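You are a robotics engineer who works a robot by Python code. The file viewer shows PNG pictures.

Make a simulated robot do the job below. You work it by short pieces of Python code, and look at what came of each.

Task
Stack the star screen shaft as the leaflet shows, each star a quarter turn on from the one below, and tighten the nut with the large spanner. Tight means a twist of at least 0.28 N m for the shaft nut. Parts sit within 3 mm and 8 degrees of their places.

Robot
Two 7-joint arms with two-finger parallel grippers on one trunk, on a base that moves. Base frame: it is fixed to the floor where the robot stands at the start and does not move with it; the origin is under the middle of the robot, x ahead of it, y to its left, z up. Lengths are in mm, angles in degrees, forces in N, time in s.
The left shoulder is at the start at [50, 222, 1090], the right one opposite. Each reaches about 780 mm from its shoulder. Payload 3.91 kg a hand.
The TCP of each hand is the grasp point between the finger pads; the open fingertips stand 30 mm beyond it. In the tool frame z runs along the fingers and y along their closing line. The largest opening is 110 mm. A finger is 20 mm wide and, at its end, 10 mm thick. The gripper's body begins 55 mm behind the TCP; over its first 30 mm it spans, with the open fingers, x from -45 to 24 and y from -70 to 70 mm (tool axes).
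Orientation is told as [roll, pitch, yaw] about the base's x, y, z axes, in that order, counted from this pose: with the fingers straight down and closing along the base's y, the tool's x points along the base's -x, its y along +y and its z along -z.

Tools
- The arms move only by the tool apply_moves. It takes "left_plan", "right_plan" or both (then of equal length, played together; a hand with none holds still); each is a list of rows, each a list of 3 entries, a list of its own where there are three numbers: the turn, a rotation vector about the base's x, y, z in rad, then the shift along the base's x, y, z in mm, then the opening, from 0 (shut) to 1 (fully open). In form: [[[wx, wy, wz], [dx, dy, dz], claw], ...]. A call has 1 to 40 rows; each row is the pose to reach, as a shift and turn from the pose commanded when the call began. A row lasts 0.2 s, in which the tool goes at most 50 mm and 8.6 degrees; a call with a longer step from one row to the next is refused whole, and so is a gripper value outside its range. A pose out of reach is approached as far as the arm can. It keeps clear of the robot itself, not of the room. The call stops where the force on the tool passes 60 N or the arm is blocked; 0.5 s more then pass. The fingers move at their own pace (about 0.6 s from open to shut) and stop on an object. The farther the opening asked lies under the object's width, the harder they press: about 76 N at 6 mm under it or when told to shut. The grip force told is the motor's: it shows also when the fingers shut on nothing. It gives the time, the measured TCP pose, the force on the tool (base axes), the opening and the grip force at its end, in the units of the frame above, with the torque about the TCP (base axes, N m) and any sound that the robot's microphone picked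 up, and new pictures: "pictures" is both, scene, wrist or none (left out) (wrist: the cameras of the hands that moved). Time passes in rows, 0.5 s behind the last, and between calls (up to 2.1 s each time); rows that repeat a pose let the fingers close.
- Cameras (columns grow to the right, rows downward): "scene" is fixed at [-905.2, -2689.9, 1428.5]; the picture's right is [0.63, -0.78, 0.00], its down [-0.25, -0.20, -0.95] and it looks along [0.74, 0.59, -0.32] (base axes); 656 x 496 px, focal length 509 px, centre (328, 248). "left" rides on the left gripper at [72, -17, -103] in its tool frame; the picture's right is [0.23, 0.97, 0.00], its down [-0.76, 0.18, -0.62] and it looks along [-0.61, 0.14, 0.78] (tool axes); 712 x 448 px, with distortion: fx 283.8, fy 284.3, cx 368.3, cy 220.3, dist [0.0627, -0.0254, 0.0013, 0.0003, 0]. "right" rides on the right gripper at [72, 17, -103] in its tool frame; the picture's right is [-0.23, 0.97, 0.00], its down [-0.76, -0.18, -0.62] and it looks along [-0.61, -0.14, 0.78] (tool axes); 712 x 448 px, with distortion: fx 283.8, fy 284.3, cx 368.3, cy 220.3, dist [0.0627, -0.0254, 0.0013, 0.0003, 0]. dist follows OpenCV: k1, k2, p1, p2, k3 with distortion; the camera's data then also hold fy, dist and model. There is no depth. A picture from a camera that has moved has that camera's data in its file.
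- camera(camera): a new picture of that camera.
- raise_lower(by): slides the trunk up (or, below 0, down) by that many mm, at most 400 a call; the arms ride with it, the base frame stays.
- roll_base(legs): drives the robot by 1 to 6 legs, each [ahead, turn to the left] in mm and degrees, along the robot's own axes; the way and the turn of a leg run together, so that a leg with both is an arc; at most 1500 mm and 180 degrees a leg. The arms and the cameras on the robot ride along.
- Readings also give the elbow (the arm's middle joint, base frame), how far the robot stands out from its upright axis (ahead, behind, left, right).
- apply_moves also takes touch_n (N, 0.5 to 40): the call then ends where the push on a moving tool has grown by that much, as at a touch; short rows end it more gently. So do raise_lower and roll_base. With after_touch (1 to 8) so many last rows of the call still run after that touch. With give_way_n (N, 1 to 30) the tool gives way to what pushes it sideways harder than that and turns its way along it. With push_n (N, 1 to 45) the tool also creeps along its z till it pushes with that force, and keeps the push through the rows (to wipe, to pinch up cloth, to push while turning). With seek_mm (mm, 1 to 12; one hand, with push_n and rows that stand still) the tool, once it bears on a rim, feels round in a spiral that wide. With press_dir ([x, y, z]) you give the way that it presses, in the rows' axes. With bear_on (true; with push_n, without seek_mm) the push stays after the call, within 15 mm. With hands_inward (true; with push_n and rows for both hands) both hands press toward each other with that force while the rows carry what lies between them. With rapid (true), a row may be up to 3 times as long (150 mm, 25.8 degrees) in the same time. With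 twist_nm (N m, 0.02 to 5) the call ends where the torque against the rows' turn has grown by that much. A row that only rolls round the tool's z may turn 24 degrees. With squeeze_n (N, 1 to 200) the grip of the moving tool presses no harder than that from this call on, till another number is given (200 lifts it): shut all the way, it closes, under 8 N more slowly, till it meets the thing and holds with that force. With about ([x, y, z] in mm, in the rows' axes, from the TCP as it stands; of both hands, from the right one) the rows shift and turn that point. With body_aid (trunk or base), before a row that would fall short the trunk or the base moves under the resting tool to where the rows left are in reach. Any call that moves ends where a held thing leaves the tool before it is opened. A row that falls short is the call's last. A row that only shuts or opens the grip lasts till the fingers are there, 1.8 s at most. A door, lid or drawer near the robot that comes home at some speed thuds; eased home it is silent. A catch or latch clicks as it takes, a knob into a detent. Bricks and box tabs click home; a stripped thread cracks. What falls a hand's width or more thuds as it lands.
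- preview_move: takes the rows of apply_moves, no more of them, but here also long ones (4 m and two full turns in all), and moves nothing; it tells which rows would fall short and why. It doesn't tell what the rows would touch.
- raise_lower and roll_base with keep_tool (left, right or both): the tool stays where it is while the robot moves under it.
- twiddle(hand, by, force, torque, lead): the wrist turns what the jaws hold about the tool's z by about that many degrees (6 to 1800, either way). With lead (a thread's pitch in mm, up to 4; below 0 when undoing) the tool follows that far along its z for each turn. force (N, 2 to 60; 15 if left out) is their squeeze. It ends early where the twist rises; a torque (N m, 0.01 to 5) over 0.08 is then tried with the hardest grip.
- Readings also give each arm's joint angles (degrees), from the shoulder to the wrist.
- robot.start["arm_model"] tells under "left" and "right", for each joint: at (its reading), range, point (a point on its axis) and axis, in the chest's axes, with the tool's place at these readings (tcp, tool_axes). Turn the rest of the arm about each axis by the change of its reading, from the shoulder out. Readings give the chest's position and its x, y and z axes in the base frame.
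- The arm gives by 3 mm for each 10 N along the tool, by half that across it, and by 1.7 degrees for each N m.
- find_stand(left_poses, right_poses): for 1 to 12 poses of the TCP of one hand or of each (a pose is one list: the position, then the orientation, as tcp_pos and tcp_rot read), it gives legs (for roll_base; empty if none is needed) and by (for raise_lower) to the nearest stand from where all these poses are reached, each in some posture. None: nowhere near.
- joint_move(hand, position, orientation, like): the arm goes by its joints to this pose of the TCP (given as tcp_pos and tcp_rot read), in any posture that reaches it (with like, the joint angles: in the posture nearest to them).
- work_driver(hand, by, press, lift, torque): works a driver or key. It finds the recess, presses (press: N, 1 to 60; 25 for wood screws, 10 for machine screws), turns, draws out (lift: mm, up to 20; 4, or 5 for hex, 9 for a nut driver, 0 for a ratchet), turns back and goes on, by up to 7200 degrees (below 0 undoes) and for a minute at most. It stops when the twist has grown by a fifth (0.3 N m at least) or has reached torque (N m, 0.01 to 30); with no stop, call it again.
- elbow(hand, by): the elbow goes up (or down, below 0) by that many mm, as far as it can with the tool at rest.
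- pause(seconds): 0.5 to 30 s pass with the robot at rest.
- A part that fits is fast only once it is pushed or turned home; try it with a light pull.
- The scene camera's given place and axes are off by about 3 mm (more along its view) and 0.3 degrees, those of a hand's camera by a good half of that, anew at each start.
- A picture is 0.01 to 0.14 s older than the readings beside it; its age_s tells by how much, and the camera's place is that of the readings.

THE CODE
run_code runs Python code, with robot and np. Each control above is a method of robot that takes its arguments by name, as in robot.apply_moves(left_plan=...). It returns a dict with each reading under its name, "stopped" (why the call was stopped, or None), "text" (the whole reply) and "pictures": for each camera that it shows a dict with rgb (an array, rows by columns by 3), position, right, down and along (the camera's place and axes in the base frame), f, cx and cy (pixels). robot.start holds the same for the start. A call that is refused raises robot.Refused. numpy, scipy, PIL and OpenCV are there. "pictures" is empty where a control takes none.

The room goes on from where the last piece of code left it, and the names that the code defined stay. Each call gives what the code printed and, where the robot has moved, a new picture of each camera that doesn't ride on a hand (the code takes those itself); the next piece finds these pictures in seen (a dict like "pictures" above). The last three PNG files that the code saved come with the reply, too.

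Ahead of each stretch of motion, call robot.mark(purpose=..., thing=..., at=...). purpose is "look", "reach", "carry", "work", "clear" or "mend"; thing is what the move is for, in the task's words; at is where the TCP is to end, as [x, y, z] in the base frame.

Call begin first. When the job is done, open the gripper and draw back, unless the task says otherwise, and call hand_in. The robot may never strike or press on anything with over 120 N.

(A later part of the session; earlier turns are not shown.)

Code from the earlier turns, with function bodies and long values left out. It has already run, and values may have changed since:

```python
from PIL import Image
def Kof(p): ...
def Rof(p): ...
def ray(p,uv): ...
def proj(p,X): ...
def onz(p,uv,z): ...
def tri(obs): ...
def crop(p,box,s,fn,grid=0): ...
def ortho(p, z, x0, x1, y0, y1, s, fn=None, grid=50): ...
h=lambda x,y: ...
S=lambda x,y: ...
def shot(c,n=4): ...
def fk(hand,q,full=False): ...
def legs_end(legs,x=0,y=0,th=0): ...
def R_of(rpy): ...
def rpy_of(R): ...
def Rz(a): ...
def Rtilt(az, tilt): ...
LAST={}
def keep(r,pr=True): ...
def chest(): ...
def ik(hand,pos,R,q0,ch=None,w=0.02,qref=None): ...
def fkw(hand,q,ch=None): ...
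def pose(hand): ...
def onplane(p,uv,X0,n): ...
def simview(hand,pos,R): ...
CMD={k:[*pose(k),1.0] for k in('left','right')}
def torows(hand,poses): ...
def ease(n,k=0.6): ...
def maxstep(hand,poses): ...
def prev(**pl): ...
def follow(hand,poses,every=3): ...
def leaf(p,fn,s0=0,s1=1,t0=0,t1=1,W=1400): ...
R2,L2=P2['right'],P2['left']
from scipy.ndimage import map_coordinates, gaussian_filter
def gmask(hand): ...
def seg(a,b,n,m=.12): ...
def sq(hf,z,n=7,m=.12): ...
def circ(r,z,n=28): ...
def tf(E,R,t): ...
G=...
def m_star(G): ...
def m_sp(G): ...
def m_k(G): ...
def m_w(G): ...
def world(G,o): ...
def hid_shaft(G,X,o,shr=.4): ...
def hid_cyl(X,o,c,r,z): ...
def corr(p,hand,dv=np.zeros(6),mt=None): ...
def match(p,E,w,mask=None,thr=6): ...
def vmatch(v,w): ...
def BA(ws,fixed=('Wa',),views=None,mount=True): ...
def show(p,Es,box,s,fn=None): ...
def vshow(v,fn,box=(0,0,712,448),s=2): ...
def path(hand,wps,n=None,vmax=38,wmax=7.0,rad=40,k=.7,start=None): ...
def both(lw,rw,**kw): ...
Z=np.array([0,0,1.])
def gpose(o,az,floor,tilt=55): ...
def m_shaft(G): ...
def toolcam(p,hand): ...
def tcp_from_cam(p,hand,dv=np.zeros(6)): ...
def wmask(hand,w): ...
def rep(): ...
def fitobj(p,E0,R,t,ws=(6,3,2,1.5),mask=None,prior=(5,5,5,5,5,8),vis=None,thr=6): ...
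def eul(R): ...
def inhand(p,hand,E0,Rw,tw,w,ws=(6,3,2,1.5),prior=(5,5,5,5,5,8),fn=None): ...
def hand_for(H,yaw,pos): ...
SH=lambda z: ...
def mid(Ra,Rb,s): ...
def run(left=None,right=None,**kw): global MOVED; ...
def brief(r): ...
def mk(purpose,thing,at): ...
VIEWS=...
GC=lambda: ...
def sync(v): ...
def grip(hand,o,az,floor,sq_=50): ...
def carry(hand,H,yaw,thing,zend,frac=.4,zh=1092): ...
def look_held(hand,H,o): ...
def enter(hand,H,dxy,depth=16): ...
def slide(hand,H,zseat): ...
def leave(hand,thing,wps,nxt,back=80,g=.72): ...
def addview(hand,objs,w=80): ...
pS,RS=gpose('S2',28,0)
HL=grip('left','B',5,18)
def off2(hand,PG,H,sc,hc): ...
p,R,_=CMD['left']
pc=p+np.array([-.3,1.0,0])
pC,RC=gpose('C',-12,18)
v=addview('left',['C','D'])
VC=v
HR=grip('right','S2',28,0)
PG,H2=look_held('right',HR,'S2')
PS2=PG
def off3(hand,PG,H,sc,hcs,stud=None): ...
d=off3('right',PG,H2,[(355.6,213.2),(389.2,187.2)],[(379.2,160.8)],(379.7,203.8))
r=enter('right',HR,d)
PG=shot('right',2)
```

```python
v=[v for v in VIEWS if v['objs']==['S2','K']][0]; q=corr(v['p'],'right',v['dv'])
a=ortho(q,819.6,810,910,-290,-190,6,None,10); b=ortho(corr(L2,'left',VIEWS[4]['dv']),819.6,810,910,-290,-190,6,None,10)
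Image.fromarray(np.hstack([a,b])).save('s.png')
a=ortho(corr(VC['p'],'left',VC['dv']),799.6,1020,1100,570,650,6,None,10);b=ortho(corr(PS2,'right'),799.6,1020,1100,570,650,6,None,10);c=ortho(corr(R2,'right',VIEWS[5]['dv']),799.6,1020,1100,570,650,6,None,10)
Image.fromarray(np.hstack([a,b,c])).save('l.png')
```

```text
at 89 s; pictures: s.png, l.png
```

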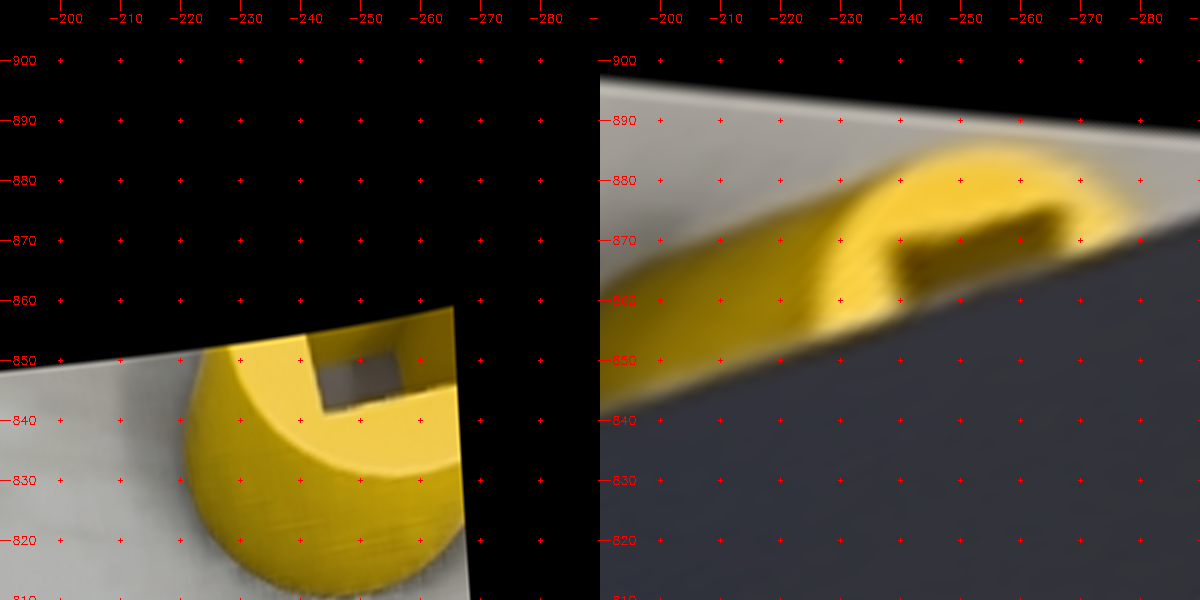

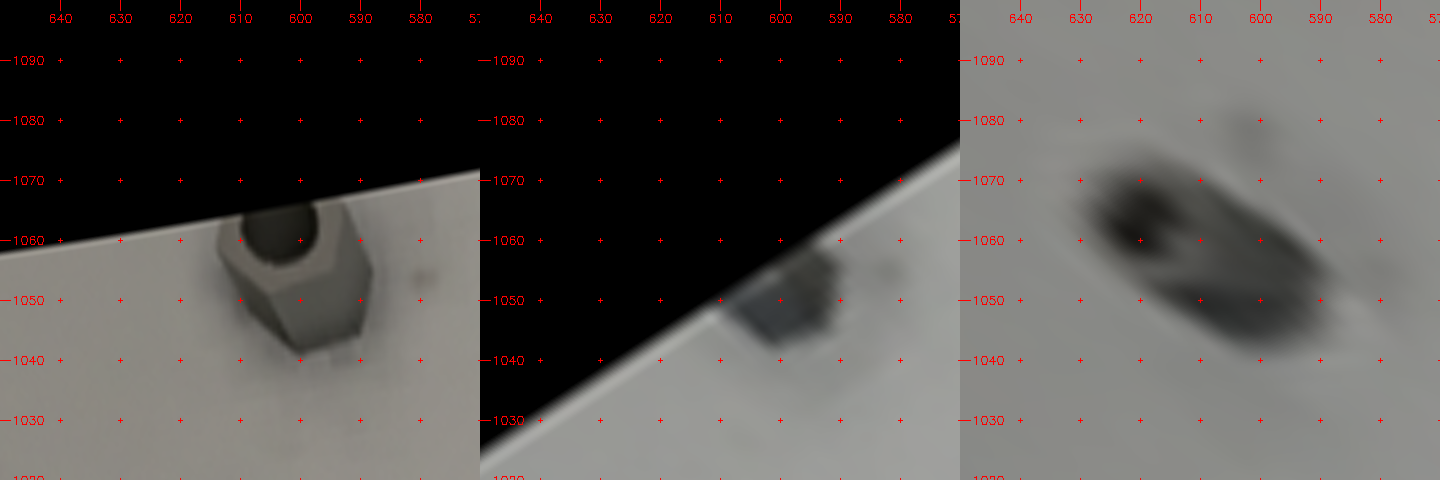

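```python
G.update(S3x=859.3,S3y=-255.6,S3a=12.5); v['objs'].append('S3')
pS,RS=gpose('S3',-8,0)
print(ik('right',pS,RS,LAST['right_joint angles']))
leave('right','second spacer',lambda Rc:[(np.array([720,-130,955.]),mid(Rc,RS,.6),.72),(pS+40*Z,RS,.72)],'third spacer')
v=addview('right',['S3']); vshow(v,'s.png')
mk('reach','third star',pC)
HL=grip('left','C',-12,18)
r=carry('left',HL,G['sa']-90,'third star',942,.5)
PG,H2=look_held('left',HL,'C')
```

```text
(array([  64.5 ,   60.95,  -80.65,   70.12, -132.98,   23.9 ,   43.2 ]), np.float64(0.006840045119802674), array([ 415.91, -254.63, 1020.11]))
preview: every row is in reach [array([35.9,  4.4])]
stopped: None | time: 94.5 | R tcp_pos: [846.0, -251.8, 868.0] | R tcp_rot: [-0.3, 55.2, 171.9] | R force: [-0.3, 0.1, 0.3] | R torque: [0.0, 0.0, 0.0] | R gripper_width: 79.1 | R grasp_force: 0.0 | R joint angles: [70.6, 63.9, -82.9, 74.3, -128.3, 27.8, 40.4] | R elbow: [411.9, -260.4, 1039.9]
  cmd [ 845.44 -253.65  867.5 ] err right [0.56 1.85 0.5 ] [ 0.14 -0.22  0.15]
4 3726 0.837
2 3857 0.408
1.5 3857 0.36
sync right [0.46 0.59 0.42] [ 0.06 -0.27  0.08]
stopped: None | time: 95.6 | L tcp_pos: [865.6, 466.4, 847.4] | L tcp_rot: [0.2, 55.1, 168.3] | L force: [-0.5, 0.8, -0.2] | L torque: [0.0, 0.0, -0.03] | L gripper_width: 73.0 | L grasp_force: 0.0 | L joint angles: [59.1, 46.3, -67.8, 83.5, -140.8, 37.6, 38.0] | L elbow: [464.1, 642.1, 977.8]
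  cmd [865.96 466.58 845.5 ] err left [-0.36 -0.18  1.9 ] [-0.13 -0.07  0.14]
stopped: None | time: 97.0 | L tcp_pos: [865.7, 466.6, 847.7] | L tcp_rot: [0.3, 55.2, 168.3] | L force: [0.6, 0.4, 0.0] | L mean force: [0.12, 0.27, 0.0] | L torque: [0.0, 0.03, 0.0] | L gripper_width: 54.8 | L grasp_force: 43.6 | L joint angles: [59.1, 46.3, -67.8, 83.5, -140.9, 37.6, 38.0] | L elbow: [464.1, 642.1, 977.8]
  cmd [865.96 466.58 845.5 ] err left [-0.26  0.02  2.2 ] [-0.21 -0.16  0.05]
held [880.62 462.96 799.38] [ 0.07 -0.12 -5.17] {'x': array([ 0.97, -0.71, -0.22,  0.07, -0.12,  0.07]), 'sd': array([0.13, 0.07, 0.21, 0.1 , 0.11, 0.07]), 'n': 77, 'rms': 0.53}
H vision [-30.34   0.35  38.49] H plan [-29.57   0.    37.79]
[(303, 808), (303, 823), (303, 842), (300, 863), (292, 884), (279, 905), (264, 928), (248, 951), (232, 976), (215, 1001), (198, 1026), (182, 1051), (165, 1075), (145, 1092), (121, 1100), (94, 1101), (68, 1098), (44, 1096), (25, 1094), (10, 1092), (0, 1092)]
preview: every row is in reach [array([29.4,  6.7])]
stopped: None | time: 101.7 | L tcp_pos: [686.6, 249.0, 1140.9] | L tcp_rot: [0.2, 54.9, 77.4] | L force: [0.1, 0.0, -2.8] | L torque: [0.01, -0.03, -0.03] | L gripper_width: 54.8 | L grasp_force: 43.7 | L joint angles: [87.6, 26.9, -52.4, 78.5, -58.7, 87.0, -42.1] | L elbow: [547.0, 559.8, 1087.5]
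  cmd [ 685.73  246.45 1138.93] err left [0.87 2.55 1.97] [ 0.08 -0.08 -0.22]
held [ 682.41  234.78 1093.06] [  0.05  -0.03 -96.15] {'x': array([ 0.02,  0.07, -0.11, -0.08,  0.02,  0.01]), 'sd': array([0.07, 0.12, 0.18, 0.12, 0.12, 0.07]), 'n': 76, 'rms': 0.57}
[-30.34   0.35  38.49] [-30.47   0.35  38.49] [ 0.01  0.08 -0.01]
at 102 s; pictures: scene, s.png, l.png, r.png
```

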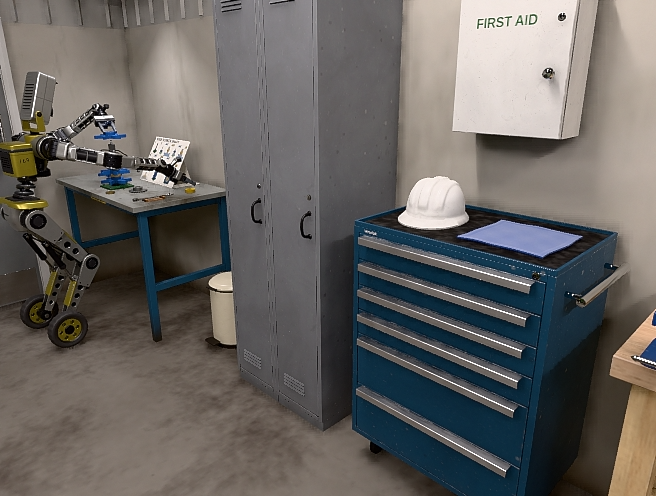

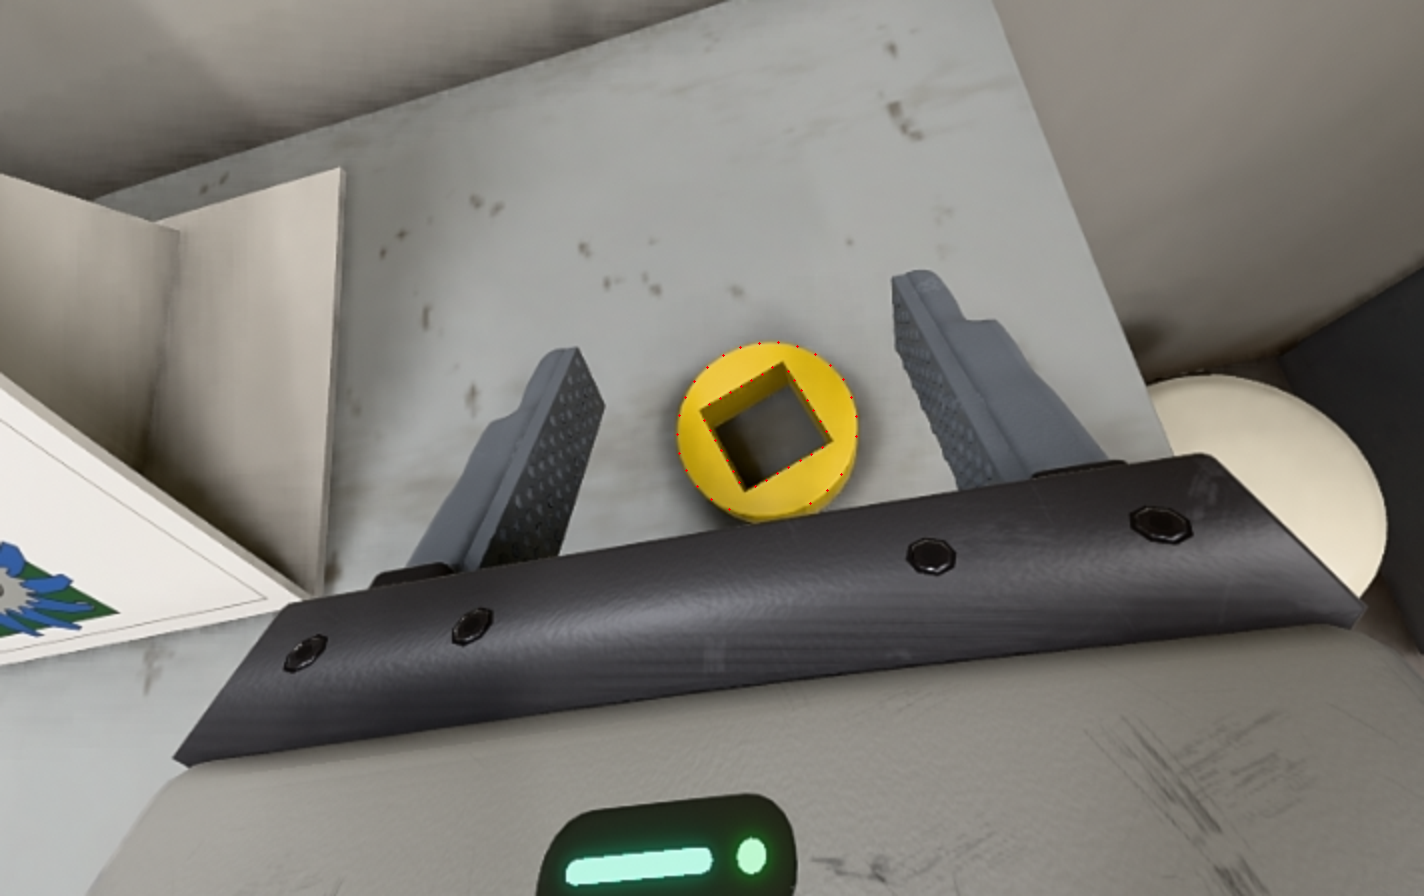

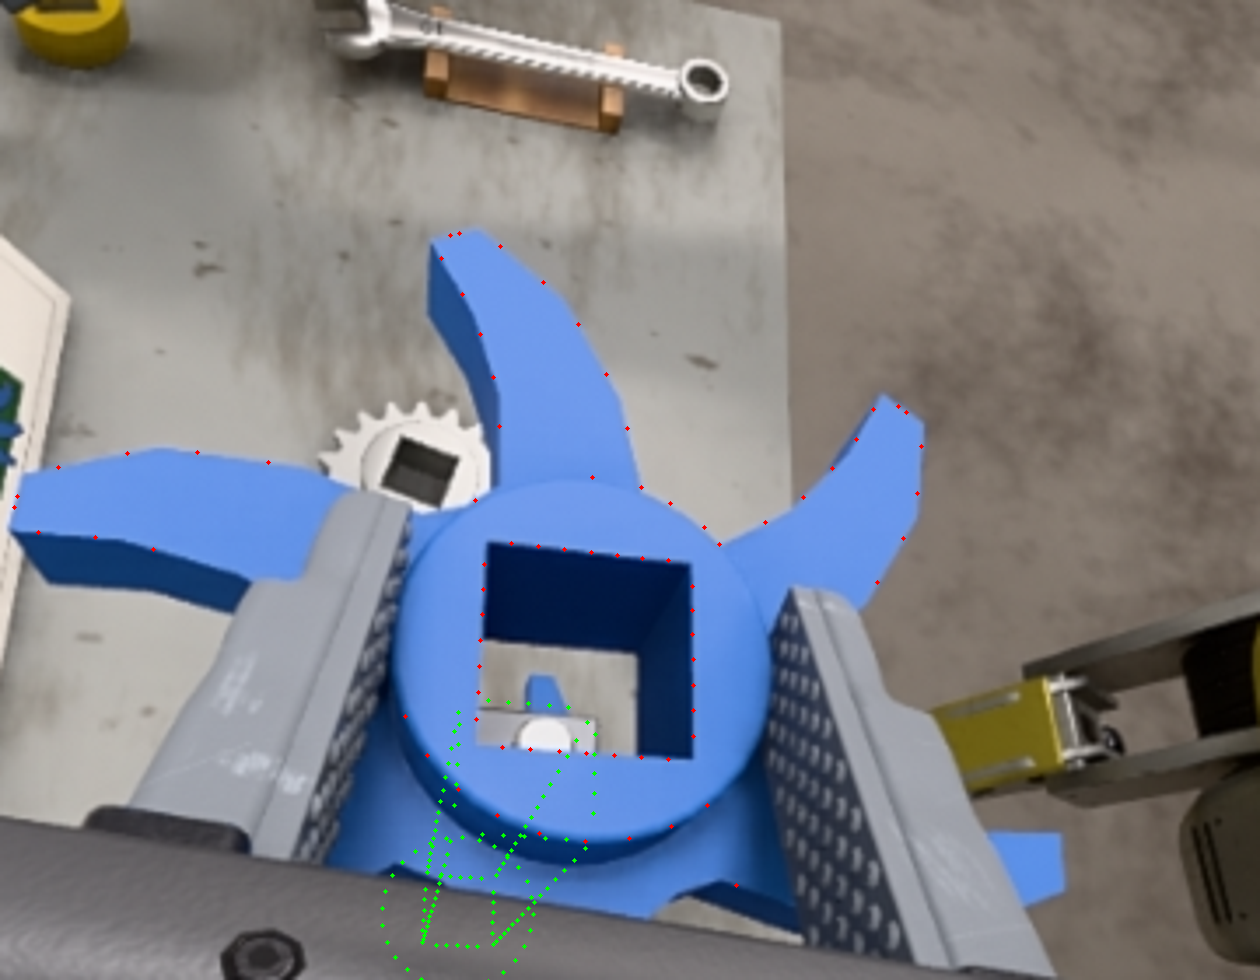

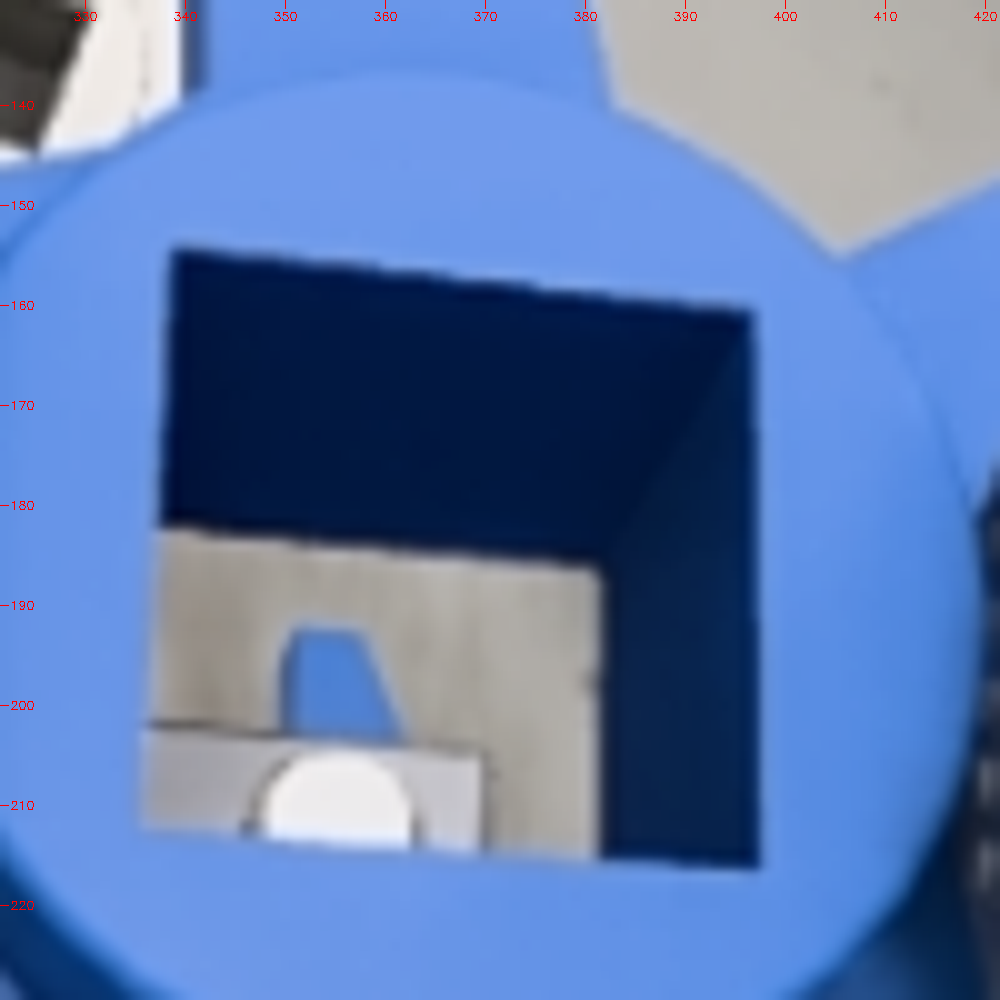

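```python
PC3=PG
d=off3('left',PG,H2,[(370.6,204.5)],[(381.7,186.2)],(355.2,211.6))+[-.3,.6]; print(d)
assert np.linalg.norm(d)<2
r=enter('left',HL,d)
if not r['stopped']: slide('left',HL,942)
PG=shot('left',2); crop(PG,(0,0,712,448),1.5,'l.png')
```

```text
shaft [[682.01 235.19]
 [682.07 234.52]] hole [[682.29 234.83]
 [682.41 234.78]]
[-0.61  0.65]
stopped: None | time: 104.2 | L tcp_pos: [686.3, 247.1, 1091.2] | L tcp_rot: [0.2, 54.9, 77.5] | L force: [0.5, 0.7, -2.4] | L torque: [0.08, 0.01, 0.0] | L gripper_width: 54.8 | L grasp_force: 43.8 | L joint angles: [82.2, 29.8, -55.2, 83.5, -59.7, 82.3, -45.1] | L elbow: [541.2, 575.6, 1062.5]
  cmd [ 685.11  247.1  1089.93] err left [ 1.19 -0.    1.27] [ 0.08 -0.08 -0.12]
stopped: None | time: 105.8 | L tcp_pos: [685.5, 246.9, 994.5] | L tcp_rot: [0.2, 55.0, 77.4] | L force: [-1.3, -2.2, -0.2] | L torque: [-0.05, 0.07, -0.06] | L gripper_width: 54.8 | L grasp_force: 43.7 | L joint angles: [70.8, 32.6, -57.7, 87.5, -64.1, 76.1, -52.7] | L elbow: [521.5, 587.9, 1013.4]
  cmd [685.11 247.1  994.93] err left [ 0.39 -0.2  -0.43] [-0.02 -0.06 -0.22]
stopped: stopped in row 6 (left hand): the force on the tool changed by as much as was asked; the commanded pose now lies on the row's line, as far along as the tool got | time: 107.5 | L tcp_pos: [685.2, 245.4, 989.1] | L tcp_rot: [0.2, 55.0, 77.5] | L force: [0.7, -0.2, -0.2] | L torque: [-0.02, 0.02, 0.01] | L gripper_width: 54.8 | L grasp_force: 43.5 | L joint angles: [70.1, 32.7, -57.9, 87.9, -64.5, 75.5, -52.9] | L elbow: [521.5, 590.0, 1007.7]
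  cmd [685.11 247.1  989.08] err left [ 0.09 -1.7   0.02] [-0.02 -0.06 -0.12]
seat [681.66 231.73 942.17] want 942
at 108 s; pictures: scene, l.png
```

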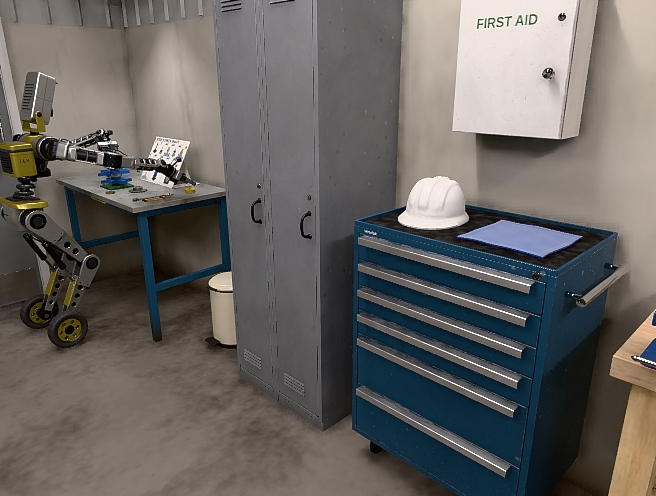

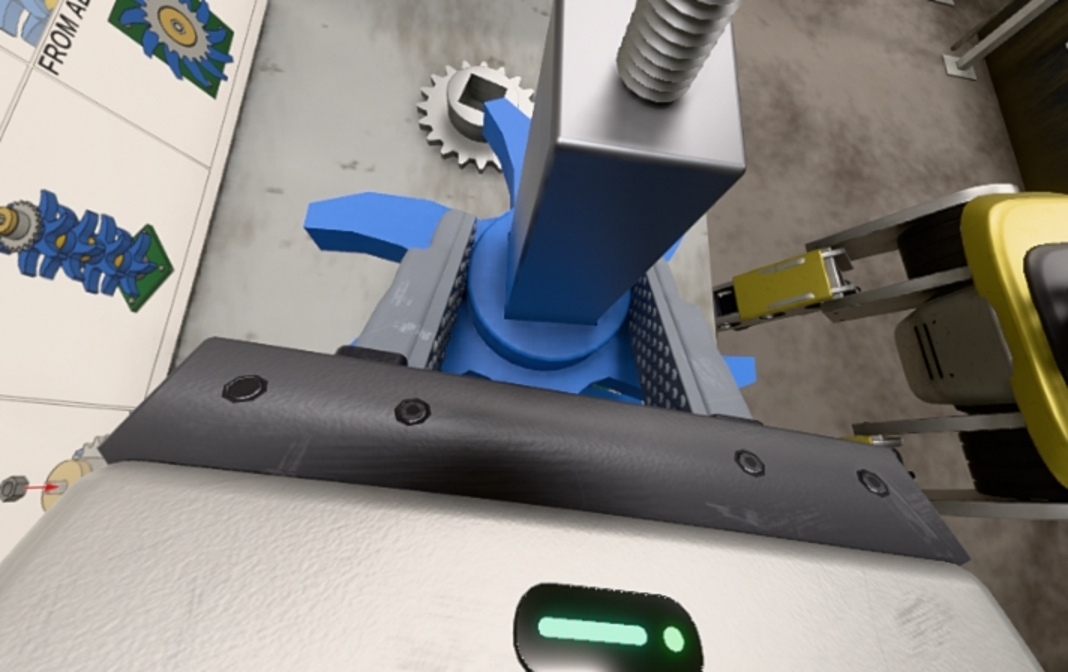

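```python
PSTUD=PG
pD,RD=gpose('D',-22,18)
leave('left','third star',lambda Rc:[(np.array([810,560,975.]),mid(Rc,RD,.75),.72),(pD+40*Z,RD,.72)],'fourth star')
v=addview('left',['D']); vshow(v,'s.png'); VD=v
mk('reach','third spacer',pS)
HR=grip('right','S3',-8,0)
p0,Ra,_=CMD['right']; pT,RT=hand_for(HR,G['sa']+90,SH(1092))
pl=path('right',[(p0+70*Z,Ra,0),(np.array([715,60,pT[2]+14]),mid(Ra,RT,.85),0),(pT,RT,0)],rad=50,vmax=36)
print([(p+R@HR[1]).round().astype(int).tolist() for p,R,g in pl])
r=prev(right=pl); assert 'every row' in r['text']
mk('carry','third spacer',hand_for(HR,G['sa']+90,SH(978))[0]); r=run(right=pl)
PG,H2=look_held('right',HR,'S3')
```

```text
preview: every row is in reach [array([30.9,  6.7])]
stopped: None | time: 112.7 | L tcp_pos: [867.8, 657.9, 886.4] | L tcp_rot: [0.1, 54.9, 157.9] | L force: [-1.0, -0.4, -0.2] | L torque: [0.01, 0.02, 0.03] | L gripper_width: 79.7 | L grasp_force: 0.0 | L joint angles: [58.7, 54.7, -51.2, 56.2, -79.0, 42.9, -40.8] | L elbow: [437.7, 674.3, 1004.0]
  cmd [867.43 658.03 885.5 ] err left [ 0.37 -0.13  0.9 ] [-0.02  0.11 -0.18]
4 3815 0.832
2 3952 0.409
1.5 3946 0.36
sync left [-0.1  -0.76 -0.24] [ 0.01 -0.03 -0.03]
stopped: None | time: 113.9 | R tcp_pos: [842.7, -252.9, 827.7] | R tcp_rot: [-0.3, 55.3, 172.0] | R force: [-0.2, 0.1, -0.3] | R torque: [0.04, -0.01, 0.02] | R gripper_width: 73.1 | R grasp_force: 0.0 | R joint angles: [65.1, 62.0, -82.0, 71.3, -133.8, 23.3, 44.9] | R elbow: [412.3, -255.8, 1020.0]
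  cmd [ 843.86 -253.18  827.5 ] err right [-1.16  0.28  0.2 ] [ 0.13 -0.32  0.25]
stopped: None | time: 115.2 | R tcp_pos: [842.4, -253.3, 827.8] | R tcp_rot: [-0.3, 55.2, 172.1] | R force: [0.3, -0.5, 0.2] | R mean force: [-0.34, 0.06, 0.02] | R torque: [0.06, 0.0, -0.01] | R gripper_width: 54.1 | R grasp_force: 42.8 | R joint angles: [65.0, 62.2, -82.0, 71.4, -133.8, 23.2, 44.9] | R elbow: [413.6, -260.9, 1023.7]
  cmd [ 843.86 -253.18  827.5 ] err right [-1.46 -0.12  0.3 ] [ 0.14 -0.22  0.35]
held [ 857.19 -256.43  797.8 ] [-0.    0.08 12.58] {'x': array([-0.53, -1.31, -1.8 , -0.  ,  0.08, -0.07]), 'sd': array([0.15, 0.07, 0.23, 0.19, 0.18, 0.32]), 'n': 47, 'rms': 0.47}
H vision [-15.48  -0.43  29.35] H plan [-14.82  -0.    27.47]
[[859, -255, 808], [859, -255, 822], [859, -255, 839], [857, -251, 858], [853, -240, 876], [846, -221, 892], [837, -198, 909], [827, -174, 927], [817, -148, 945], [806, -122, 964], [795, -94, 984], [784, -67, 1004], [772, -39, 1024], [760, -12, 1044], [749, 15, 1064], [738, 41, 1083], [727, 68, 1096], [718, 96, 1102], [711, 123, 1102], [704, 149, 1099], [698, 172, 1097], [693, 192, 1096], [688, 210, 1094], [685, 223, 1093], [682, 233, 1092]]
preview: every row is in reach [array([35. ,  5.2])]
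stopped: None | time: 120.6 | R tcp_pos: [675.2, 220.8, 1121.1] | R tcp_rot: [-0.1, 55.6, -116.2] | R force: [-0.1, -0.3, -0.4] | R torque: [-0.04, 0.02, 0.01] | R gripper_width: 53.9 | R grasp_force: 42.6 | R joint angles: [98.7, 38.5, -72.7, 108.9, -85.4, 54.2, 11.5] | R elbow: [510.1, -174.4, 1126.9]
  cmd [ 675.77  218.72 1121.39] err right [-0.57  2.08 -0.29] [ 0.1  -0.09  0.16]
held [ 683.24  235.57 1091.79] [ 0.14 -0.2  84.29] {'x': array([ 0.07,  0.01, -0.04,  0.13, -0.09,  0.03]), 'sd': array([0.12, 0.17, 0.21, 0.29, 0.35, 0.32]), 'n': 47, 'rms': 0.42}
[-15.48  -0.43  29.35] [-15.49  -0.38  29.4 ] [ 0.01  0.15 -0.04]
at 121 s; pictures: scene, s.png, l.png, r.png
```

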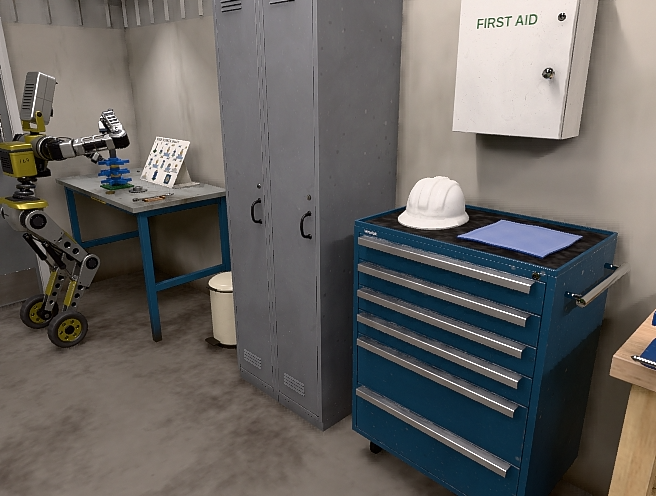

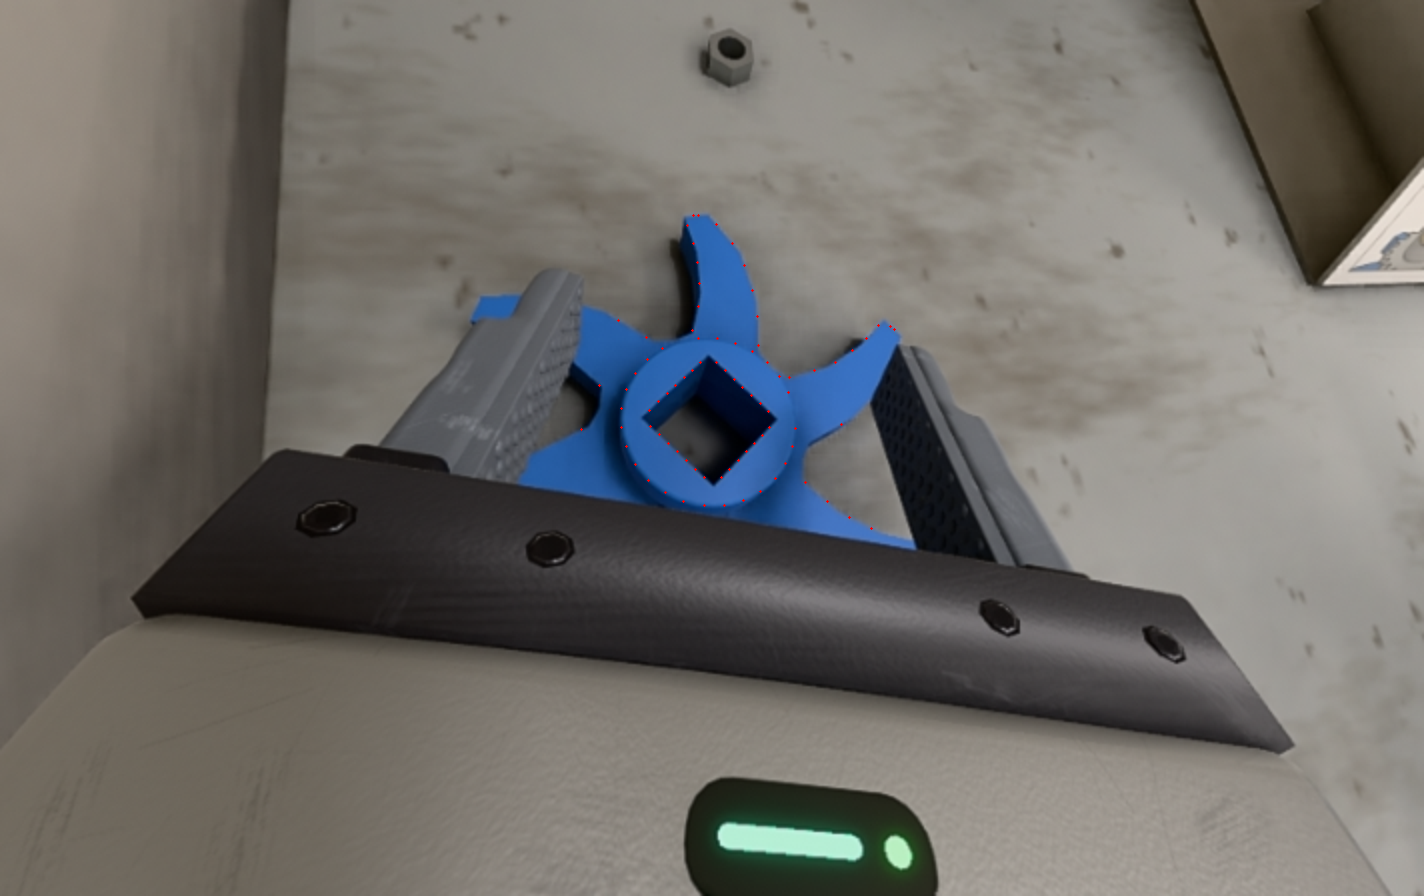

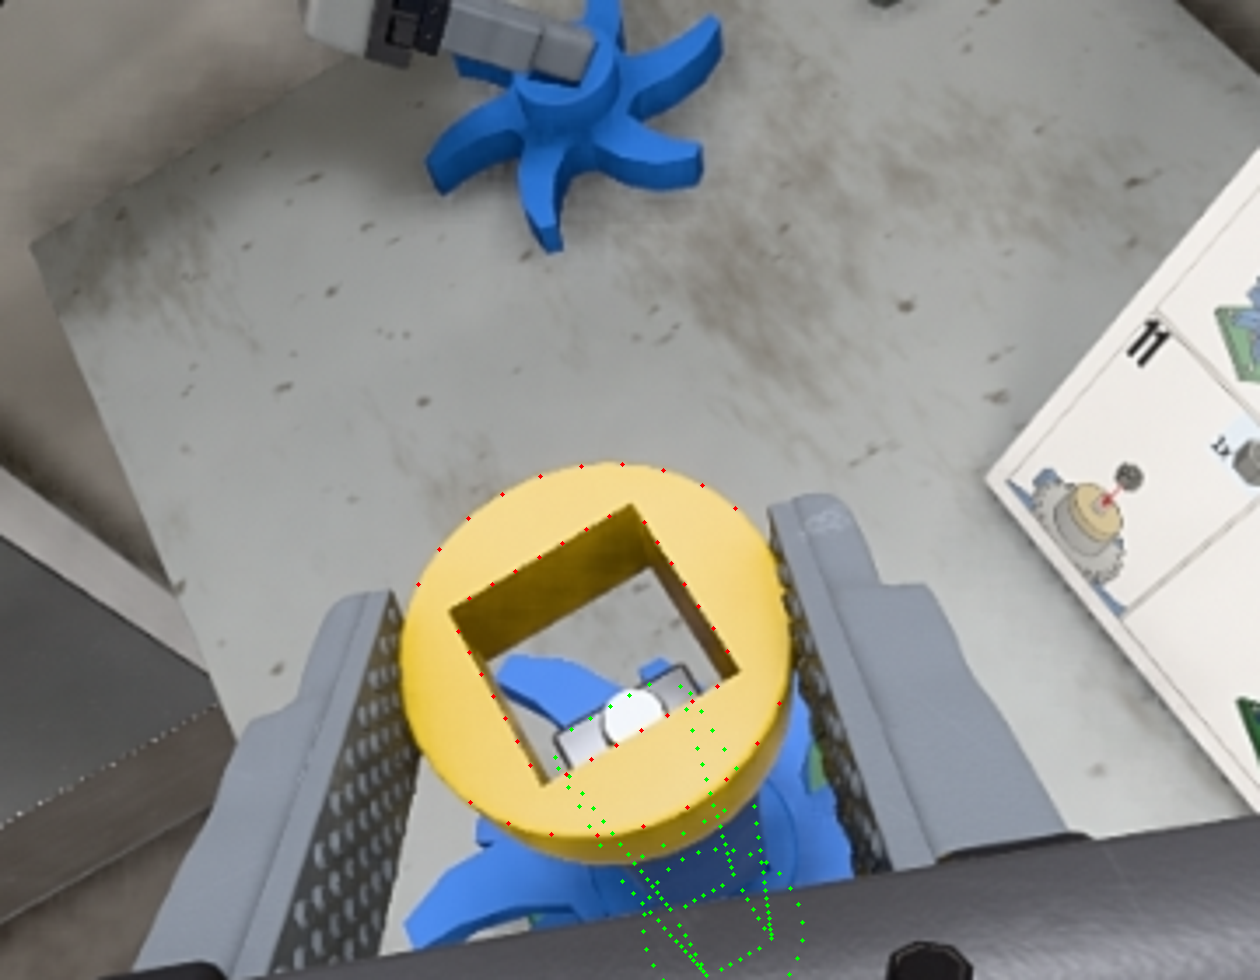

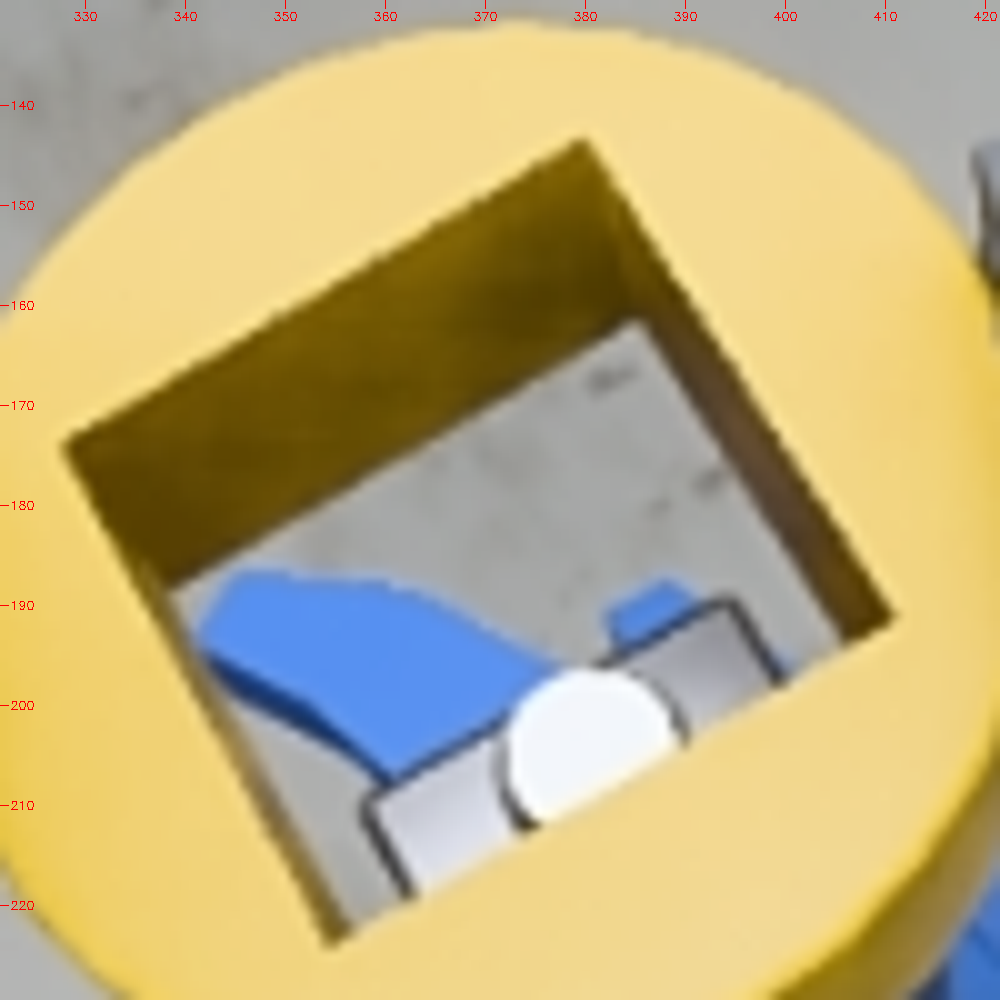

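```python
d=off3('right',PG,H2,[(357.4,209.5),(394.8,188.3)],[(385.4,161.2),(338.4,188.8)],(380.7,204.4))+[0,.7]; print(d)
assert np.linalg.norm(d)<2
r=enter('right',HR,d)
if not r['stopped']: slide('right',HR,978)
PG=shot('right',2); crop(PG,(0,0,712,448),1.5,'r.png')
v=VIEWS[10]; print(v['objs']); q=corr(v['p'],'right',v['dv'])
show(q,[tf(circ(28,z,40),np.eye(3),[G['Kx'],G['Ky'],G['zt']]) for z in (4,6,8)],(420,0,610,120),7,'s.png');
```

```text
shaft [[684.59 232.87]
 [684.12 232.75]
 [684.22 233.21]] hole [[683.31 235.82]
 [683.3  235.58]
 [683.24 235.57]]
yaw -6.226156876349847 -5.714643255398542
[ 1.03 -2.02]
Traceback (most recent call last):
  File "code42", line 3, in <module>
    assert np.linalg.norm(d)<2
           ^^^^^^^^^^^^^^^^^^^
AssertionError
at 121 s; pictures: none, as the robot has not moved
```

```python
r=enter('right',HR,d)
if not r['stopped']: slide('right',HR,978)
PG=shot('right',2); crop(PG,(0,0,712,448),1.5,'r.png')
v=VIEWS[10]; print(v['objs']); q=corr(v['p'],'right',v['dv'])
show(q,[tf(circ(28,z,40),np.eye(3),[G['Kx'],G['Ky'],G['zt']]) for z in (4,6,8)],(420,0,610,120),7,'s.png');
```

```text
stopped: None | time: 123.1 | R tcp_pos: [677.0, 218.8, 1072.6] | R tcp_rot: [-0.2, 55.6, -116.3] | R force: [-1.1, 1.4, 0.5] | R torque: [0.06, 0.0, 0.01] | R gripper_width: 53.9 | R grasp_force: 42.4 | R joint angles: [94.4, 40.8, -76.7, 112.6, -90.5, 48.7, 11.9] | R elbow: [506.6, -182.9, 1109.3]
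  cmd [ 676.8   216.71 1072.39] err right [0.2  2.09 0.21] [ 0.12 -0.04  0.14]
stopped: None | time: 124.3 | R tcp_pos: [676.6, 218.6, 1014.2] | R tcp_rot: [-0.5, 55.6, -116.5] | R force: [-4.5, 1.5, 1.7] | R torque: [0.06, 0.1, 0.0] | R gripper_width: 53.9 | R grasp_force: 42.7 | R joint angles: [87.5, 42.0, -80.2, 115.0, -98.5, 43.3, 12.7] | R elbow: [506.2, -188.3, 1079.1]
  cmd [ 676.8   216.71 1013.39] err right [-0.2   1.89  0.81] [0.2  0.11 0.19]
stopped: stopped in row 6 (right hand): the force on the tool changed by as much as was asked; the commanded pose now lies on the row's line, as far along as the tool got | time: 126.2 | R tcp_pos: [675.5, 218.7, 1006.9] | R tcp_rot: [-0.3, 55.9, -116.4] | R force: [-1.0, 3.0, 0.7] | R torque: [0.03, -0.01, -0.02] | R gripper_width: 53.9 | R grasp_force: 42.7 | R joint angles: [86.3, 42.3, -80.5, 115.4, -100.2, 42.4, 13.1] | R elbow: [499.2, -192.5, 1076.3]
  cmd [ 676.8   216.71 1006.89] err right [-1.3   1.99  0.01] [ 0.42 -0.13  0.12]
seat [681.89 232.73 977.51] want 978
['S1', 'S2', 'K', 'W']
at 126 s; pictures: scene, r.png, s.png
```

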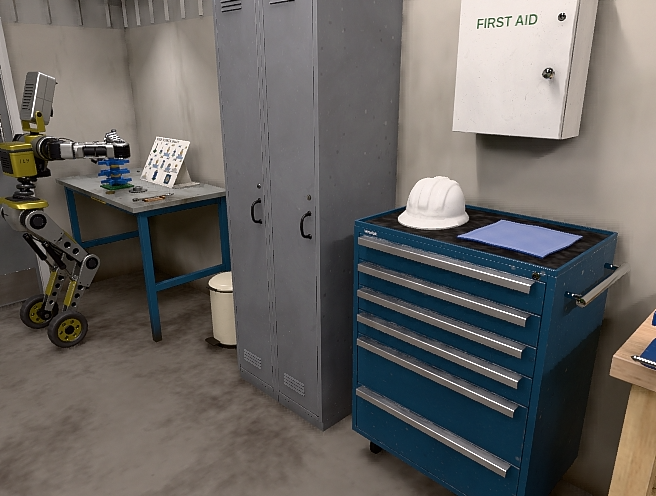

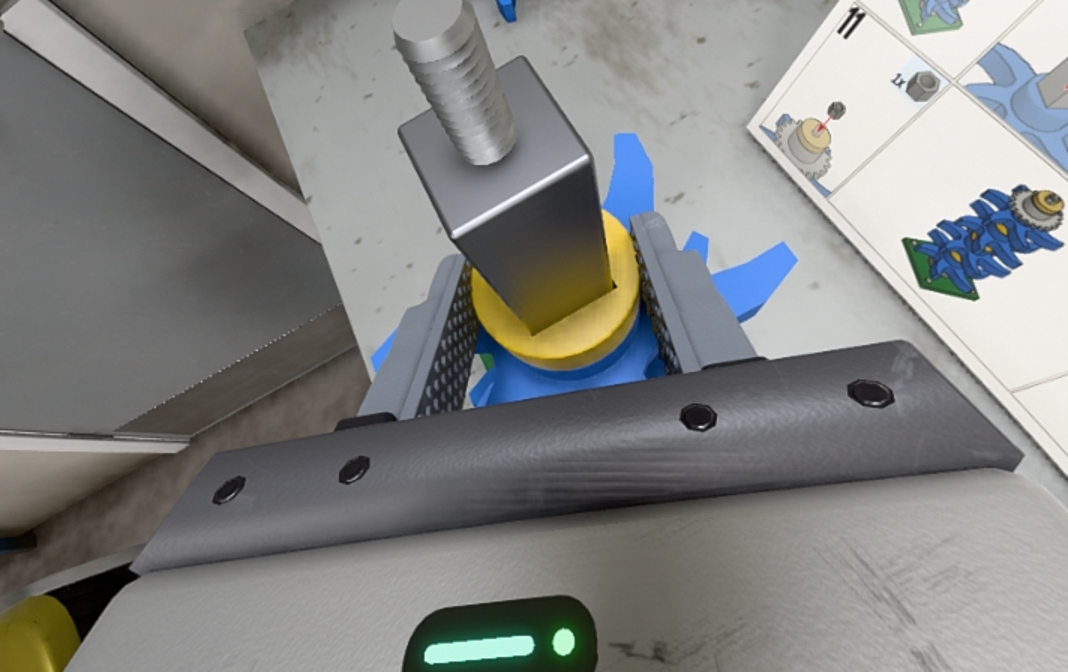

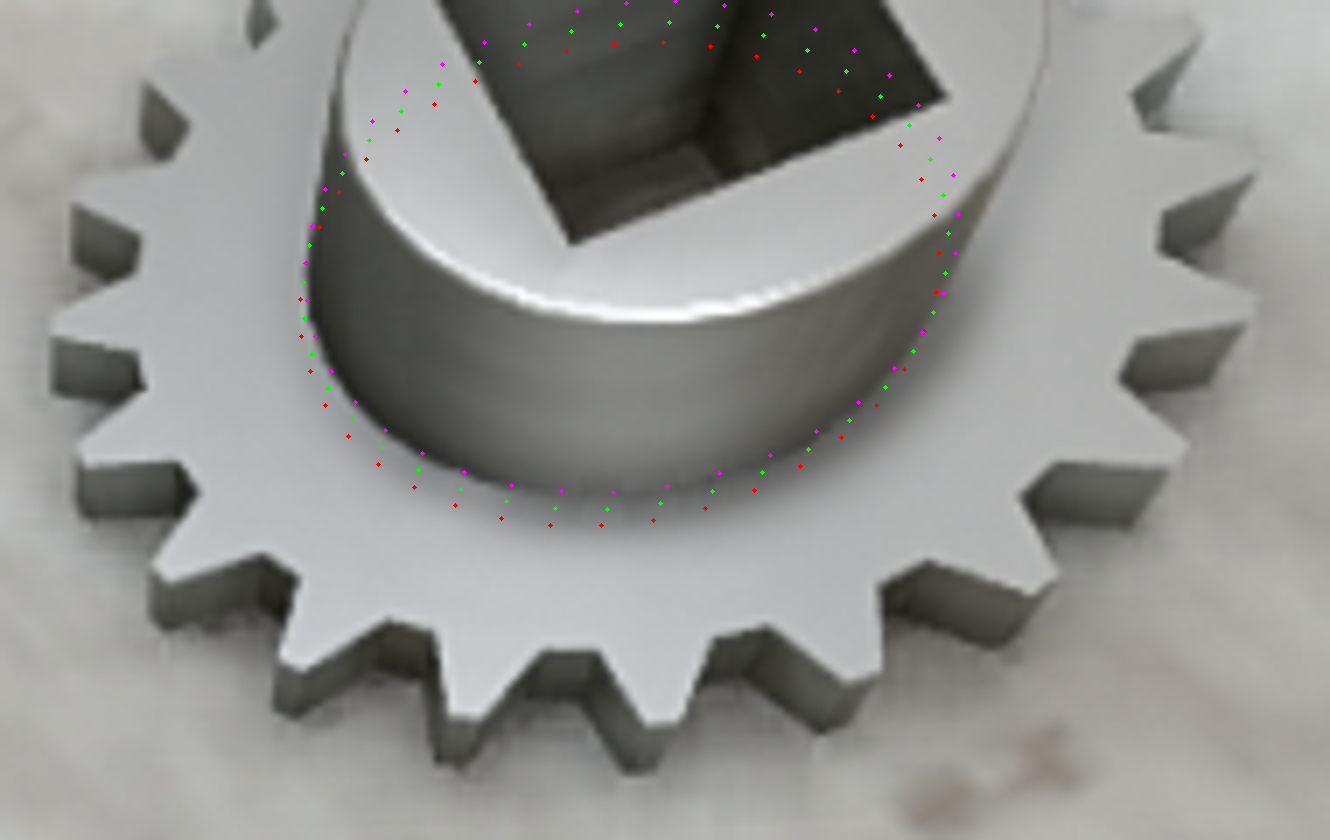

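```python
PSTUDR=PG
pK,RK=gpose('K',50,8)
leave('right','third spacer',lambda Rc:[(np.array([662,20,1010.]),mid(Rc,RK,.8),.72),(pK+40*Z,RK,.72)],'sprocket')
v=addview('right',['K','W']); vshow(v,'s.png'); VK=v
q=corr(v['p'],'right',v['dv']); a=np.radians(np.arange(0,360,1.)); uv=proj(q,np.c_[G['Kx']+49*np.cos(a),G['Ky']+49*np.sin(a),np.full(360,807.6)])
g=map_coordinates(q['rgb'].astype(float).mean(2),[uv[:,1],uv[:,0]],order=1); F=np.abs(np.fft.rfft(g-g.mean())); print('teeth',14+np.argmax(F[14:28]),F[16:25].round())
mk('reach','fourth star',pD)
HL=grip('left','D',-22,18)
r=carry('left',HL,G['sa'],'fourth star',998,.55)
PG,H2=look_held('left',HL,'D')
```

```text
preview: every row is in reach [array([34.6,  2.6])]
stopped: None | time: 130.1 | R tcp_pos: [680.3, 6.7, 875.2] | R tcp_rot: [-0.1, 55.3, -129.9] | R force: [-0.4, 0.7, -0.7] | R torque: [0.01, -0.03, 0.03] | R gripper_width: 78.9 | R grasp_force: 0.1 | R joint angles: [67.2, 75.0, -85.1, 115.9, -85.2, 23.2, -21.1] | R elbow: [360.9, -286.4, 1051.1]
  cmd [681.13   6.47 875.5 ] err right [-0.83  0.23 -0.3 ] [ 0.27 -0.15  0.18]
4 3872 0.832
2 4018 0.411
1.5 4007 0.36
sync right [-0.36  0.39 -0.25] [ 0.34 -0.13  0.26]
teeth 20 [ 684.  511. 1314. 1984. 6531. 3163. 1896.  397.  952.]
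stopped: None | time: 131.3 | L tcp_pos: [868.7, 660.3, 845.5] | L tcp_rot: [0.0, 54.9, 157.8] | L force: [-0.7, 0.9, -0.4] | L torque: [0.0, -0.01, -0.01] | L gripper_width: 74.2 | L grasp_force: 0.0 | L joint angles: [54.8, 51.8, -49.5, 51.2, -75.8, 40.6, -48.0] | L elbow: [441.6, 665.5, 985.8]
  cmd [867.33 657.88 845.5 ] err left [1.37 2.42 0.  ] [ 0.04  0.09 -0.2 ]
stopped: None | time: 132.6 | L tcp_pos: [868.4, 660.5, 845.6] | L tcp_rot: [0.1, 55.0, 157.7] | L force: [-0.2, -0.1, 0.6] | L mean force: [0.19, -0.27, -0.07] | L torque: [0.01, 0.02, 0.12] | L gripper_width: 54.4 | L grasp_force: 44.9 | L joint angles: [54.8, 51.8, -49.5, 51.3, -75.7, 40.7, -48.1] | L elbow: [441.3, 664.9, 987.5]
  cmd [867.33 657.88 845.5 ] err left [1.07 2.62 0.1 ] [-0.05  0.02 -0.38]
held [881.23 654.43 798.77] [-0.04 -0.06 33.78] {'x': array([ 0.92,  1.8 , -0.83, -0.04, -0.06,  0.22]), 'sd': array([0.13, 0.1 , 0.24, 0.11, 0.11, 0.07]), 'n': 82, 'rms': 0.56}
H vision [-28.18   0.44  38.85] H plan [-29.57  -0.    37.79]
[(463, 810), (463, 824), (463, 841), (459, 861), (449, 881), (430, 900), (409, 920), (385, 941), (361, 963), (336, 986), (310, 1010), (284, 1034), (258, 1058), (232, 1080), (204, 1096), (174, 1102), (144, 1101), (114, 1099), (87, 1097), (63, 1096), (42, 1094), (24, 1093), (9, 1092), (0, 1092)]
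preview: every row is in reach [array([34.7,  3. ])]
stopped: None | time: 137.8 | L tcp_pos: [676.1, 247.5, 1139.2] | L tcp_rot: [-0.3, 54.8, 118.2] | L force: [-0.5, -0.1, -2.2] | L torque: [0.06, 0.03, -0.02] | L gripper_width: 54.4 | L grasp_force: 45.2 | L joint angles: [89.3, 38.5, -56.3, 109.4, -89.6, 67.6, 11.6] | L elbow: [516.0, 611.3, 1097.6]
  cmd [ 675.26  246.69 1137.41] err left [0.84 0.81 1.79] [ 0.15 -0.15  0.26]
held [ 683.05  232.72 1093.43] [-0.04 -0.15 -5.63] {'x': array([ 0.01, -0.03, -0.02, -0.13,  0.  , -0.02]), 'sd': array([0.07, 0.12, 0.19, 0.11, 0.11, 0.06]), 'n': 77, 'rms': 0.54}
[-28.18   0.44  38.85] [-28.18   0.44  38.89] [-0.05  0.11 -0.04]
at 138 s; pictures: scene, s.png, l.png, r.png
```

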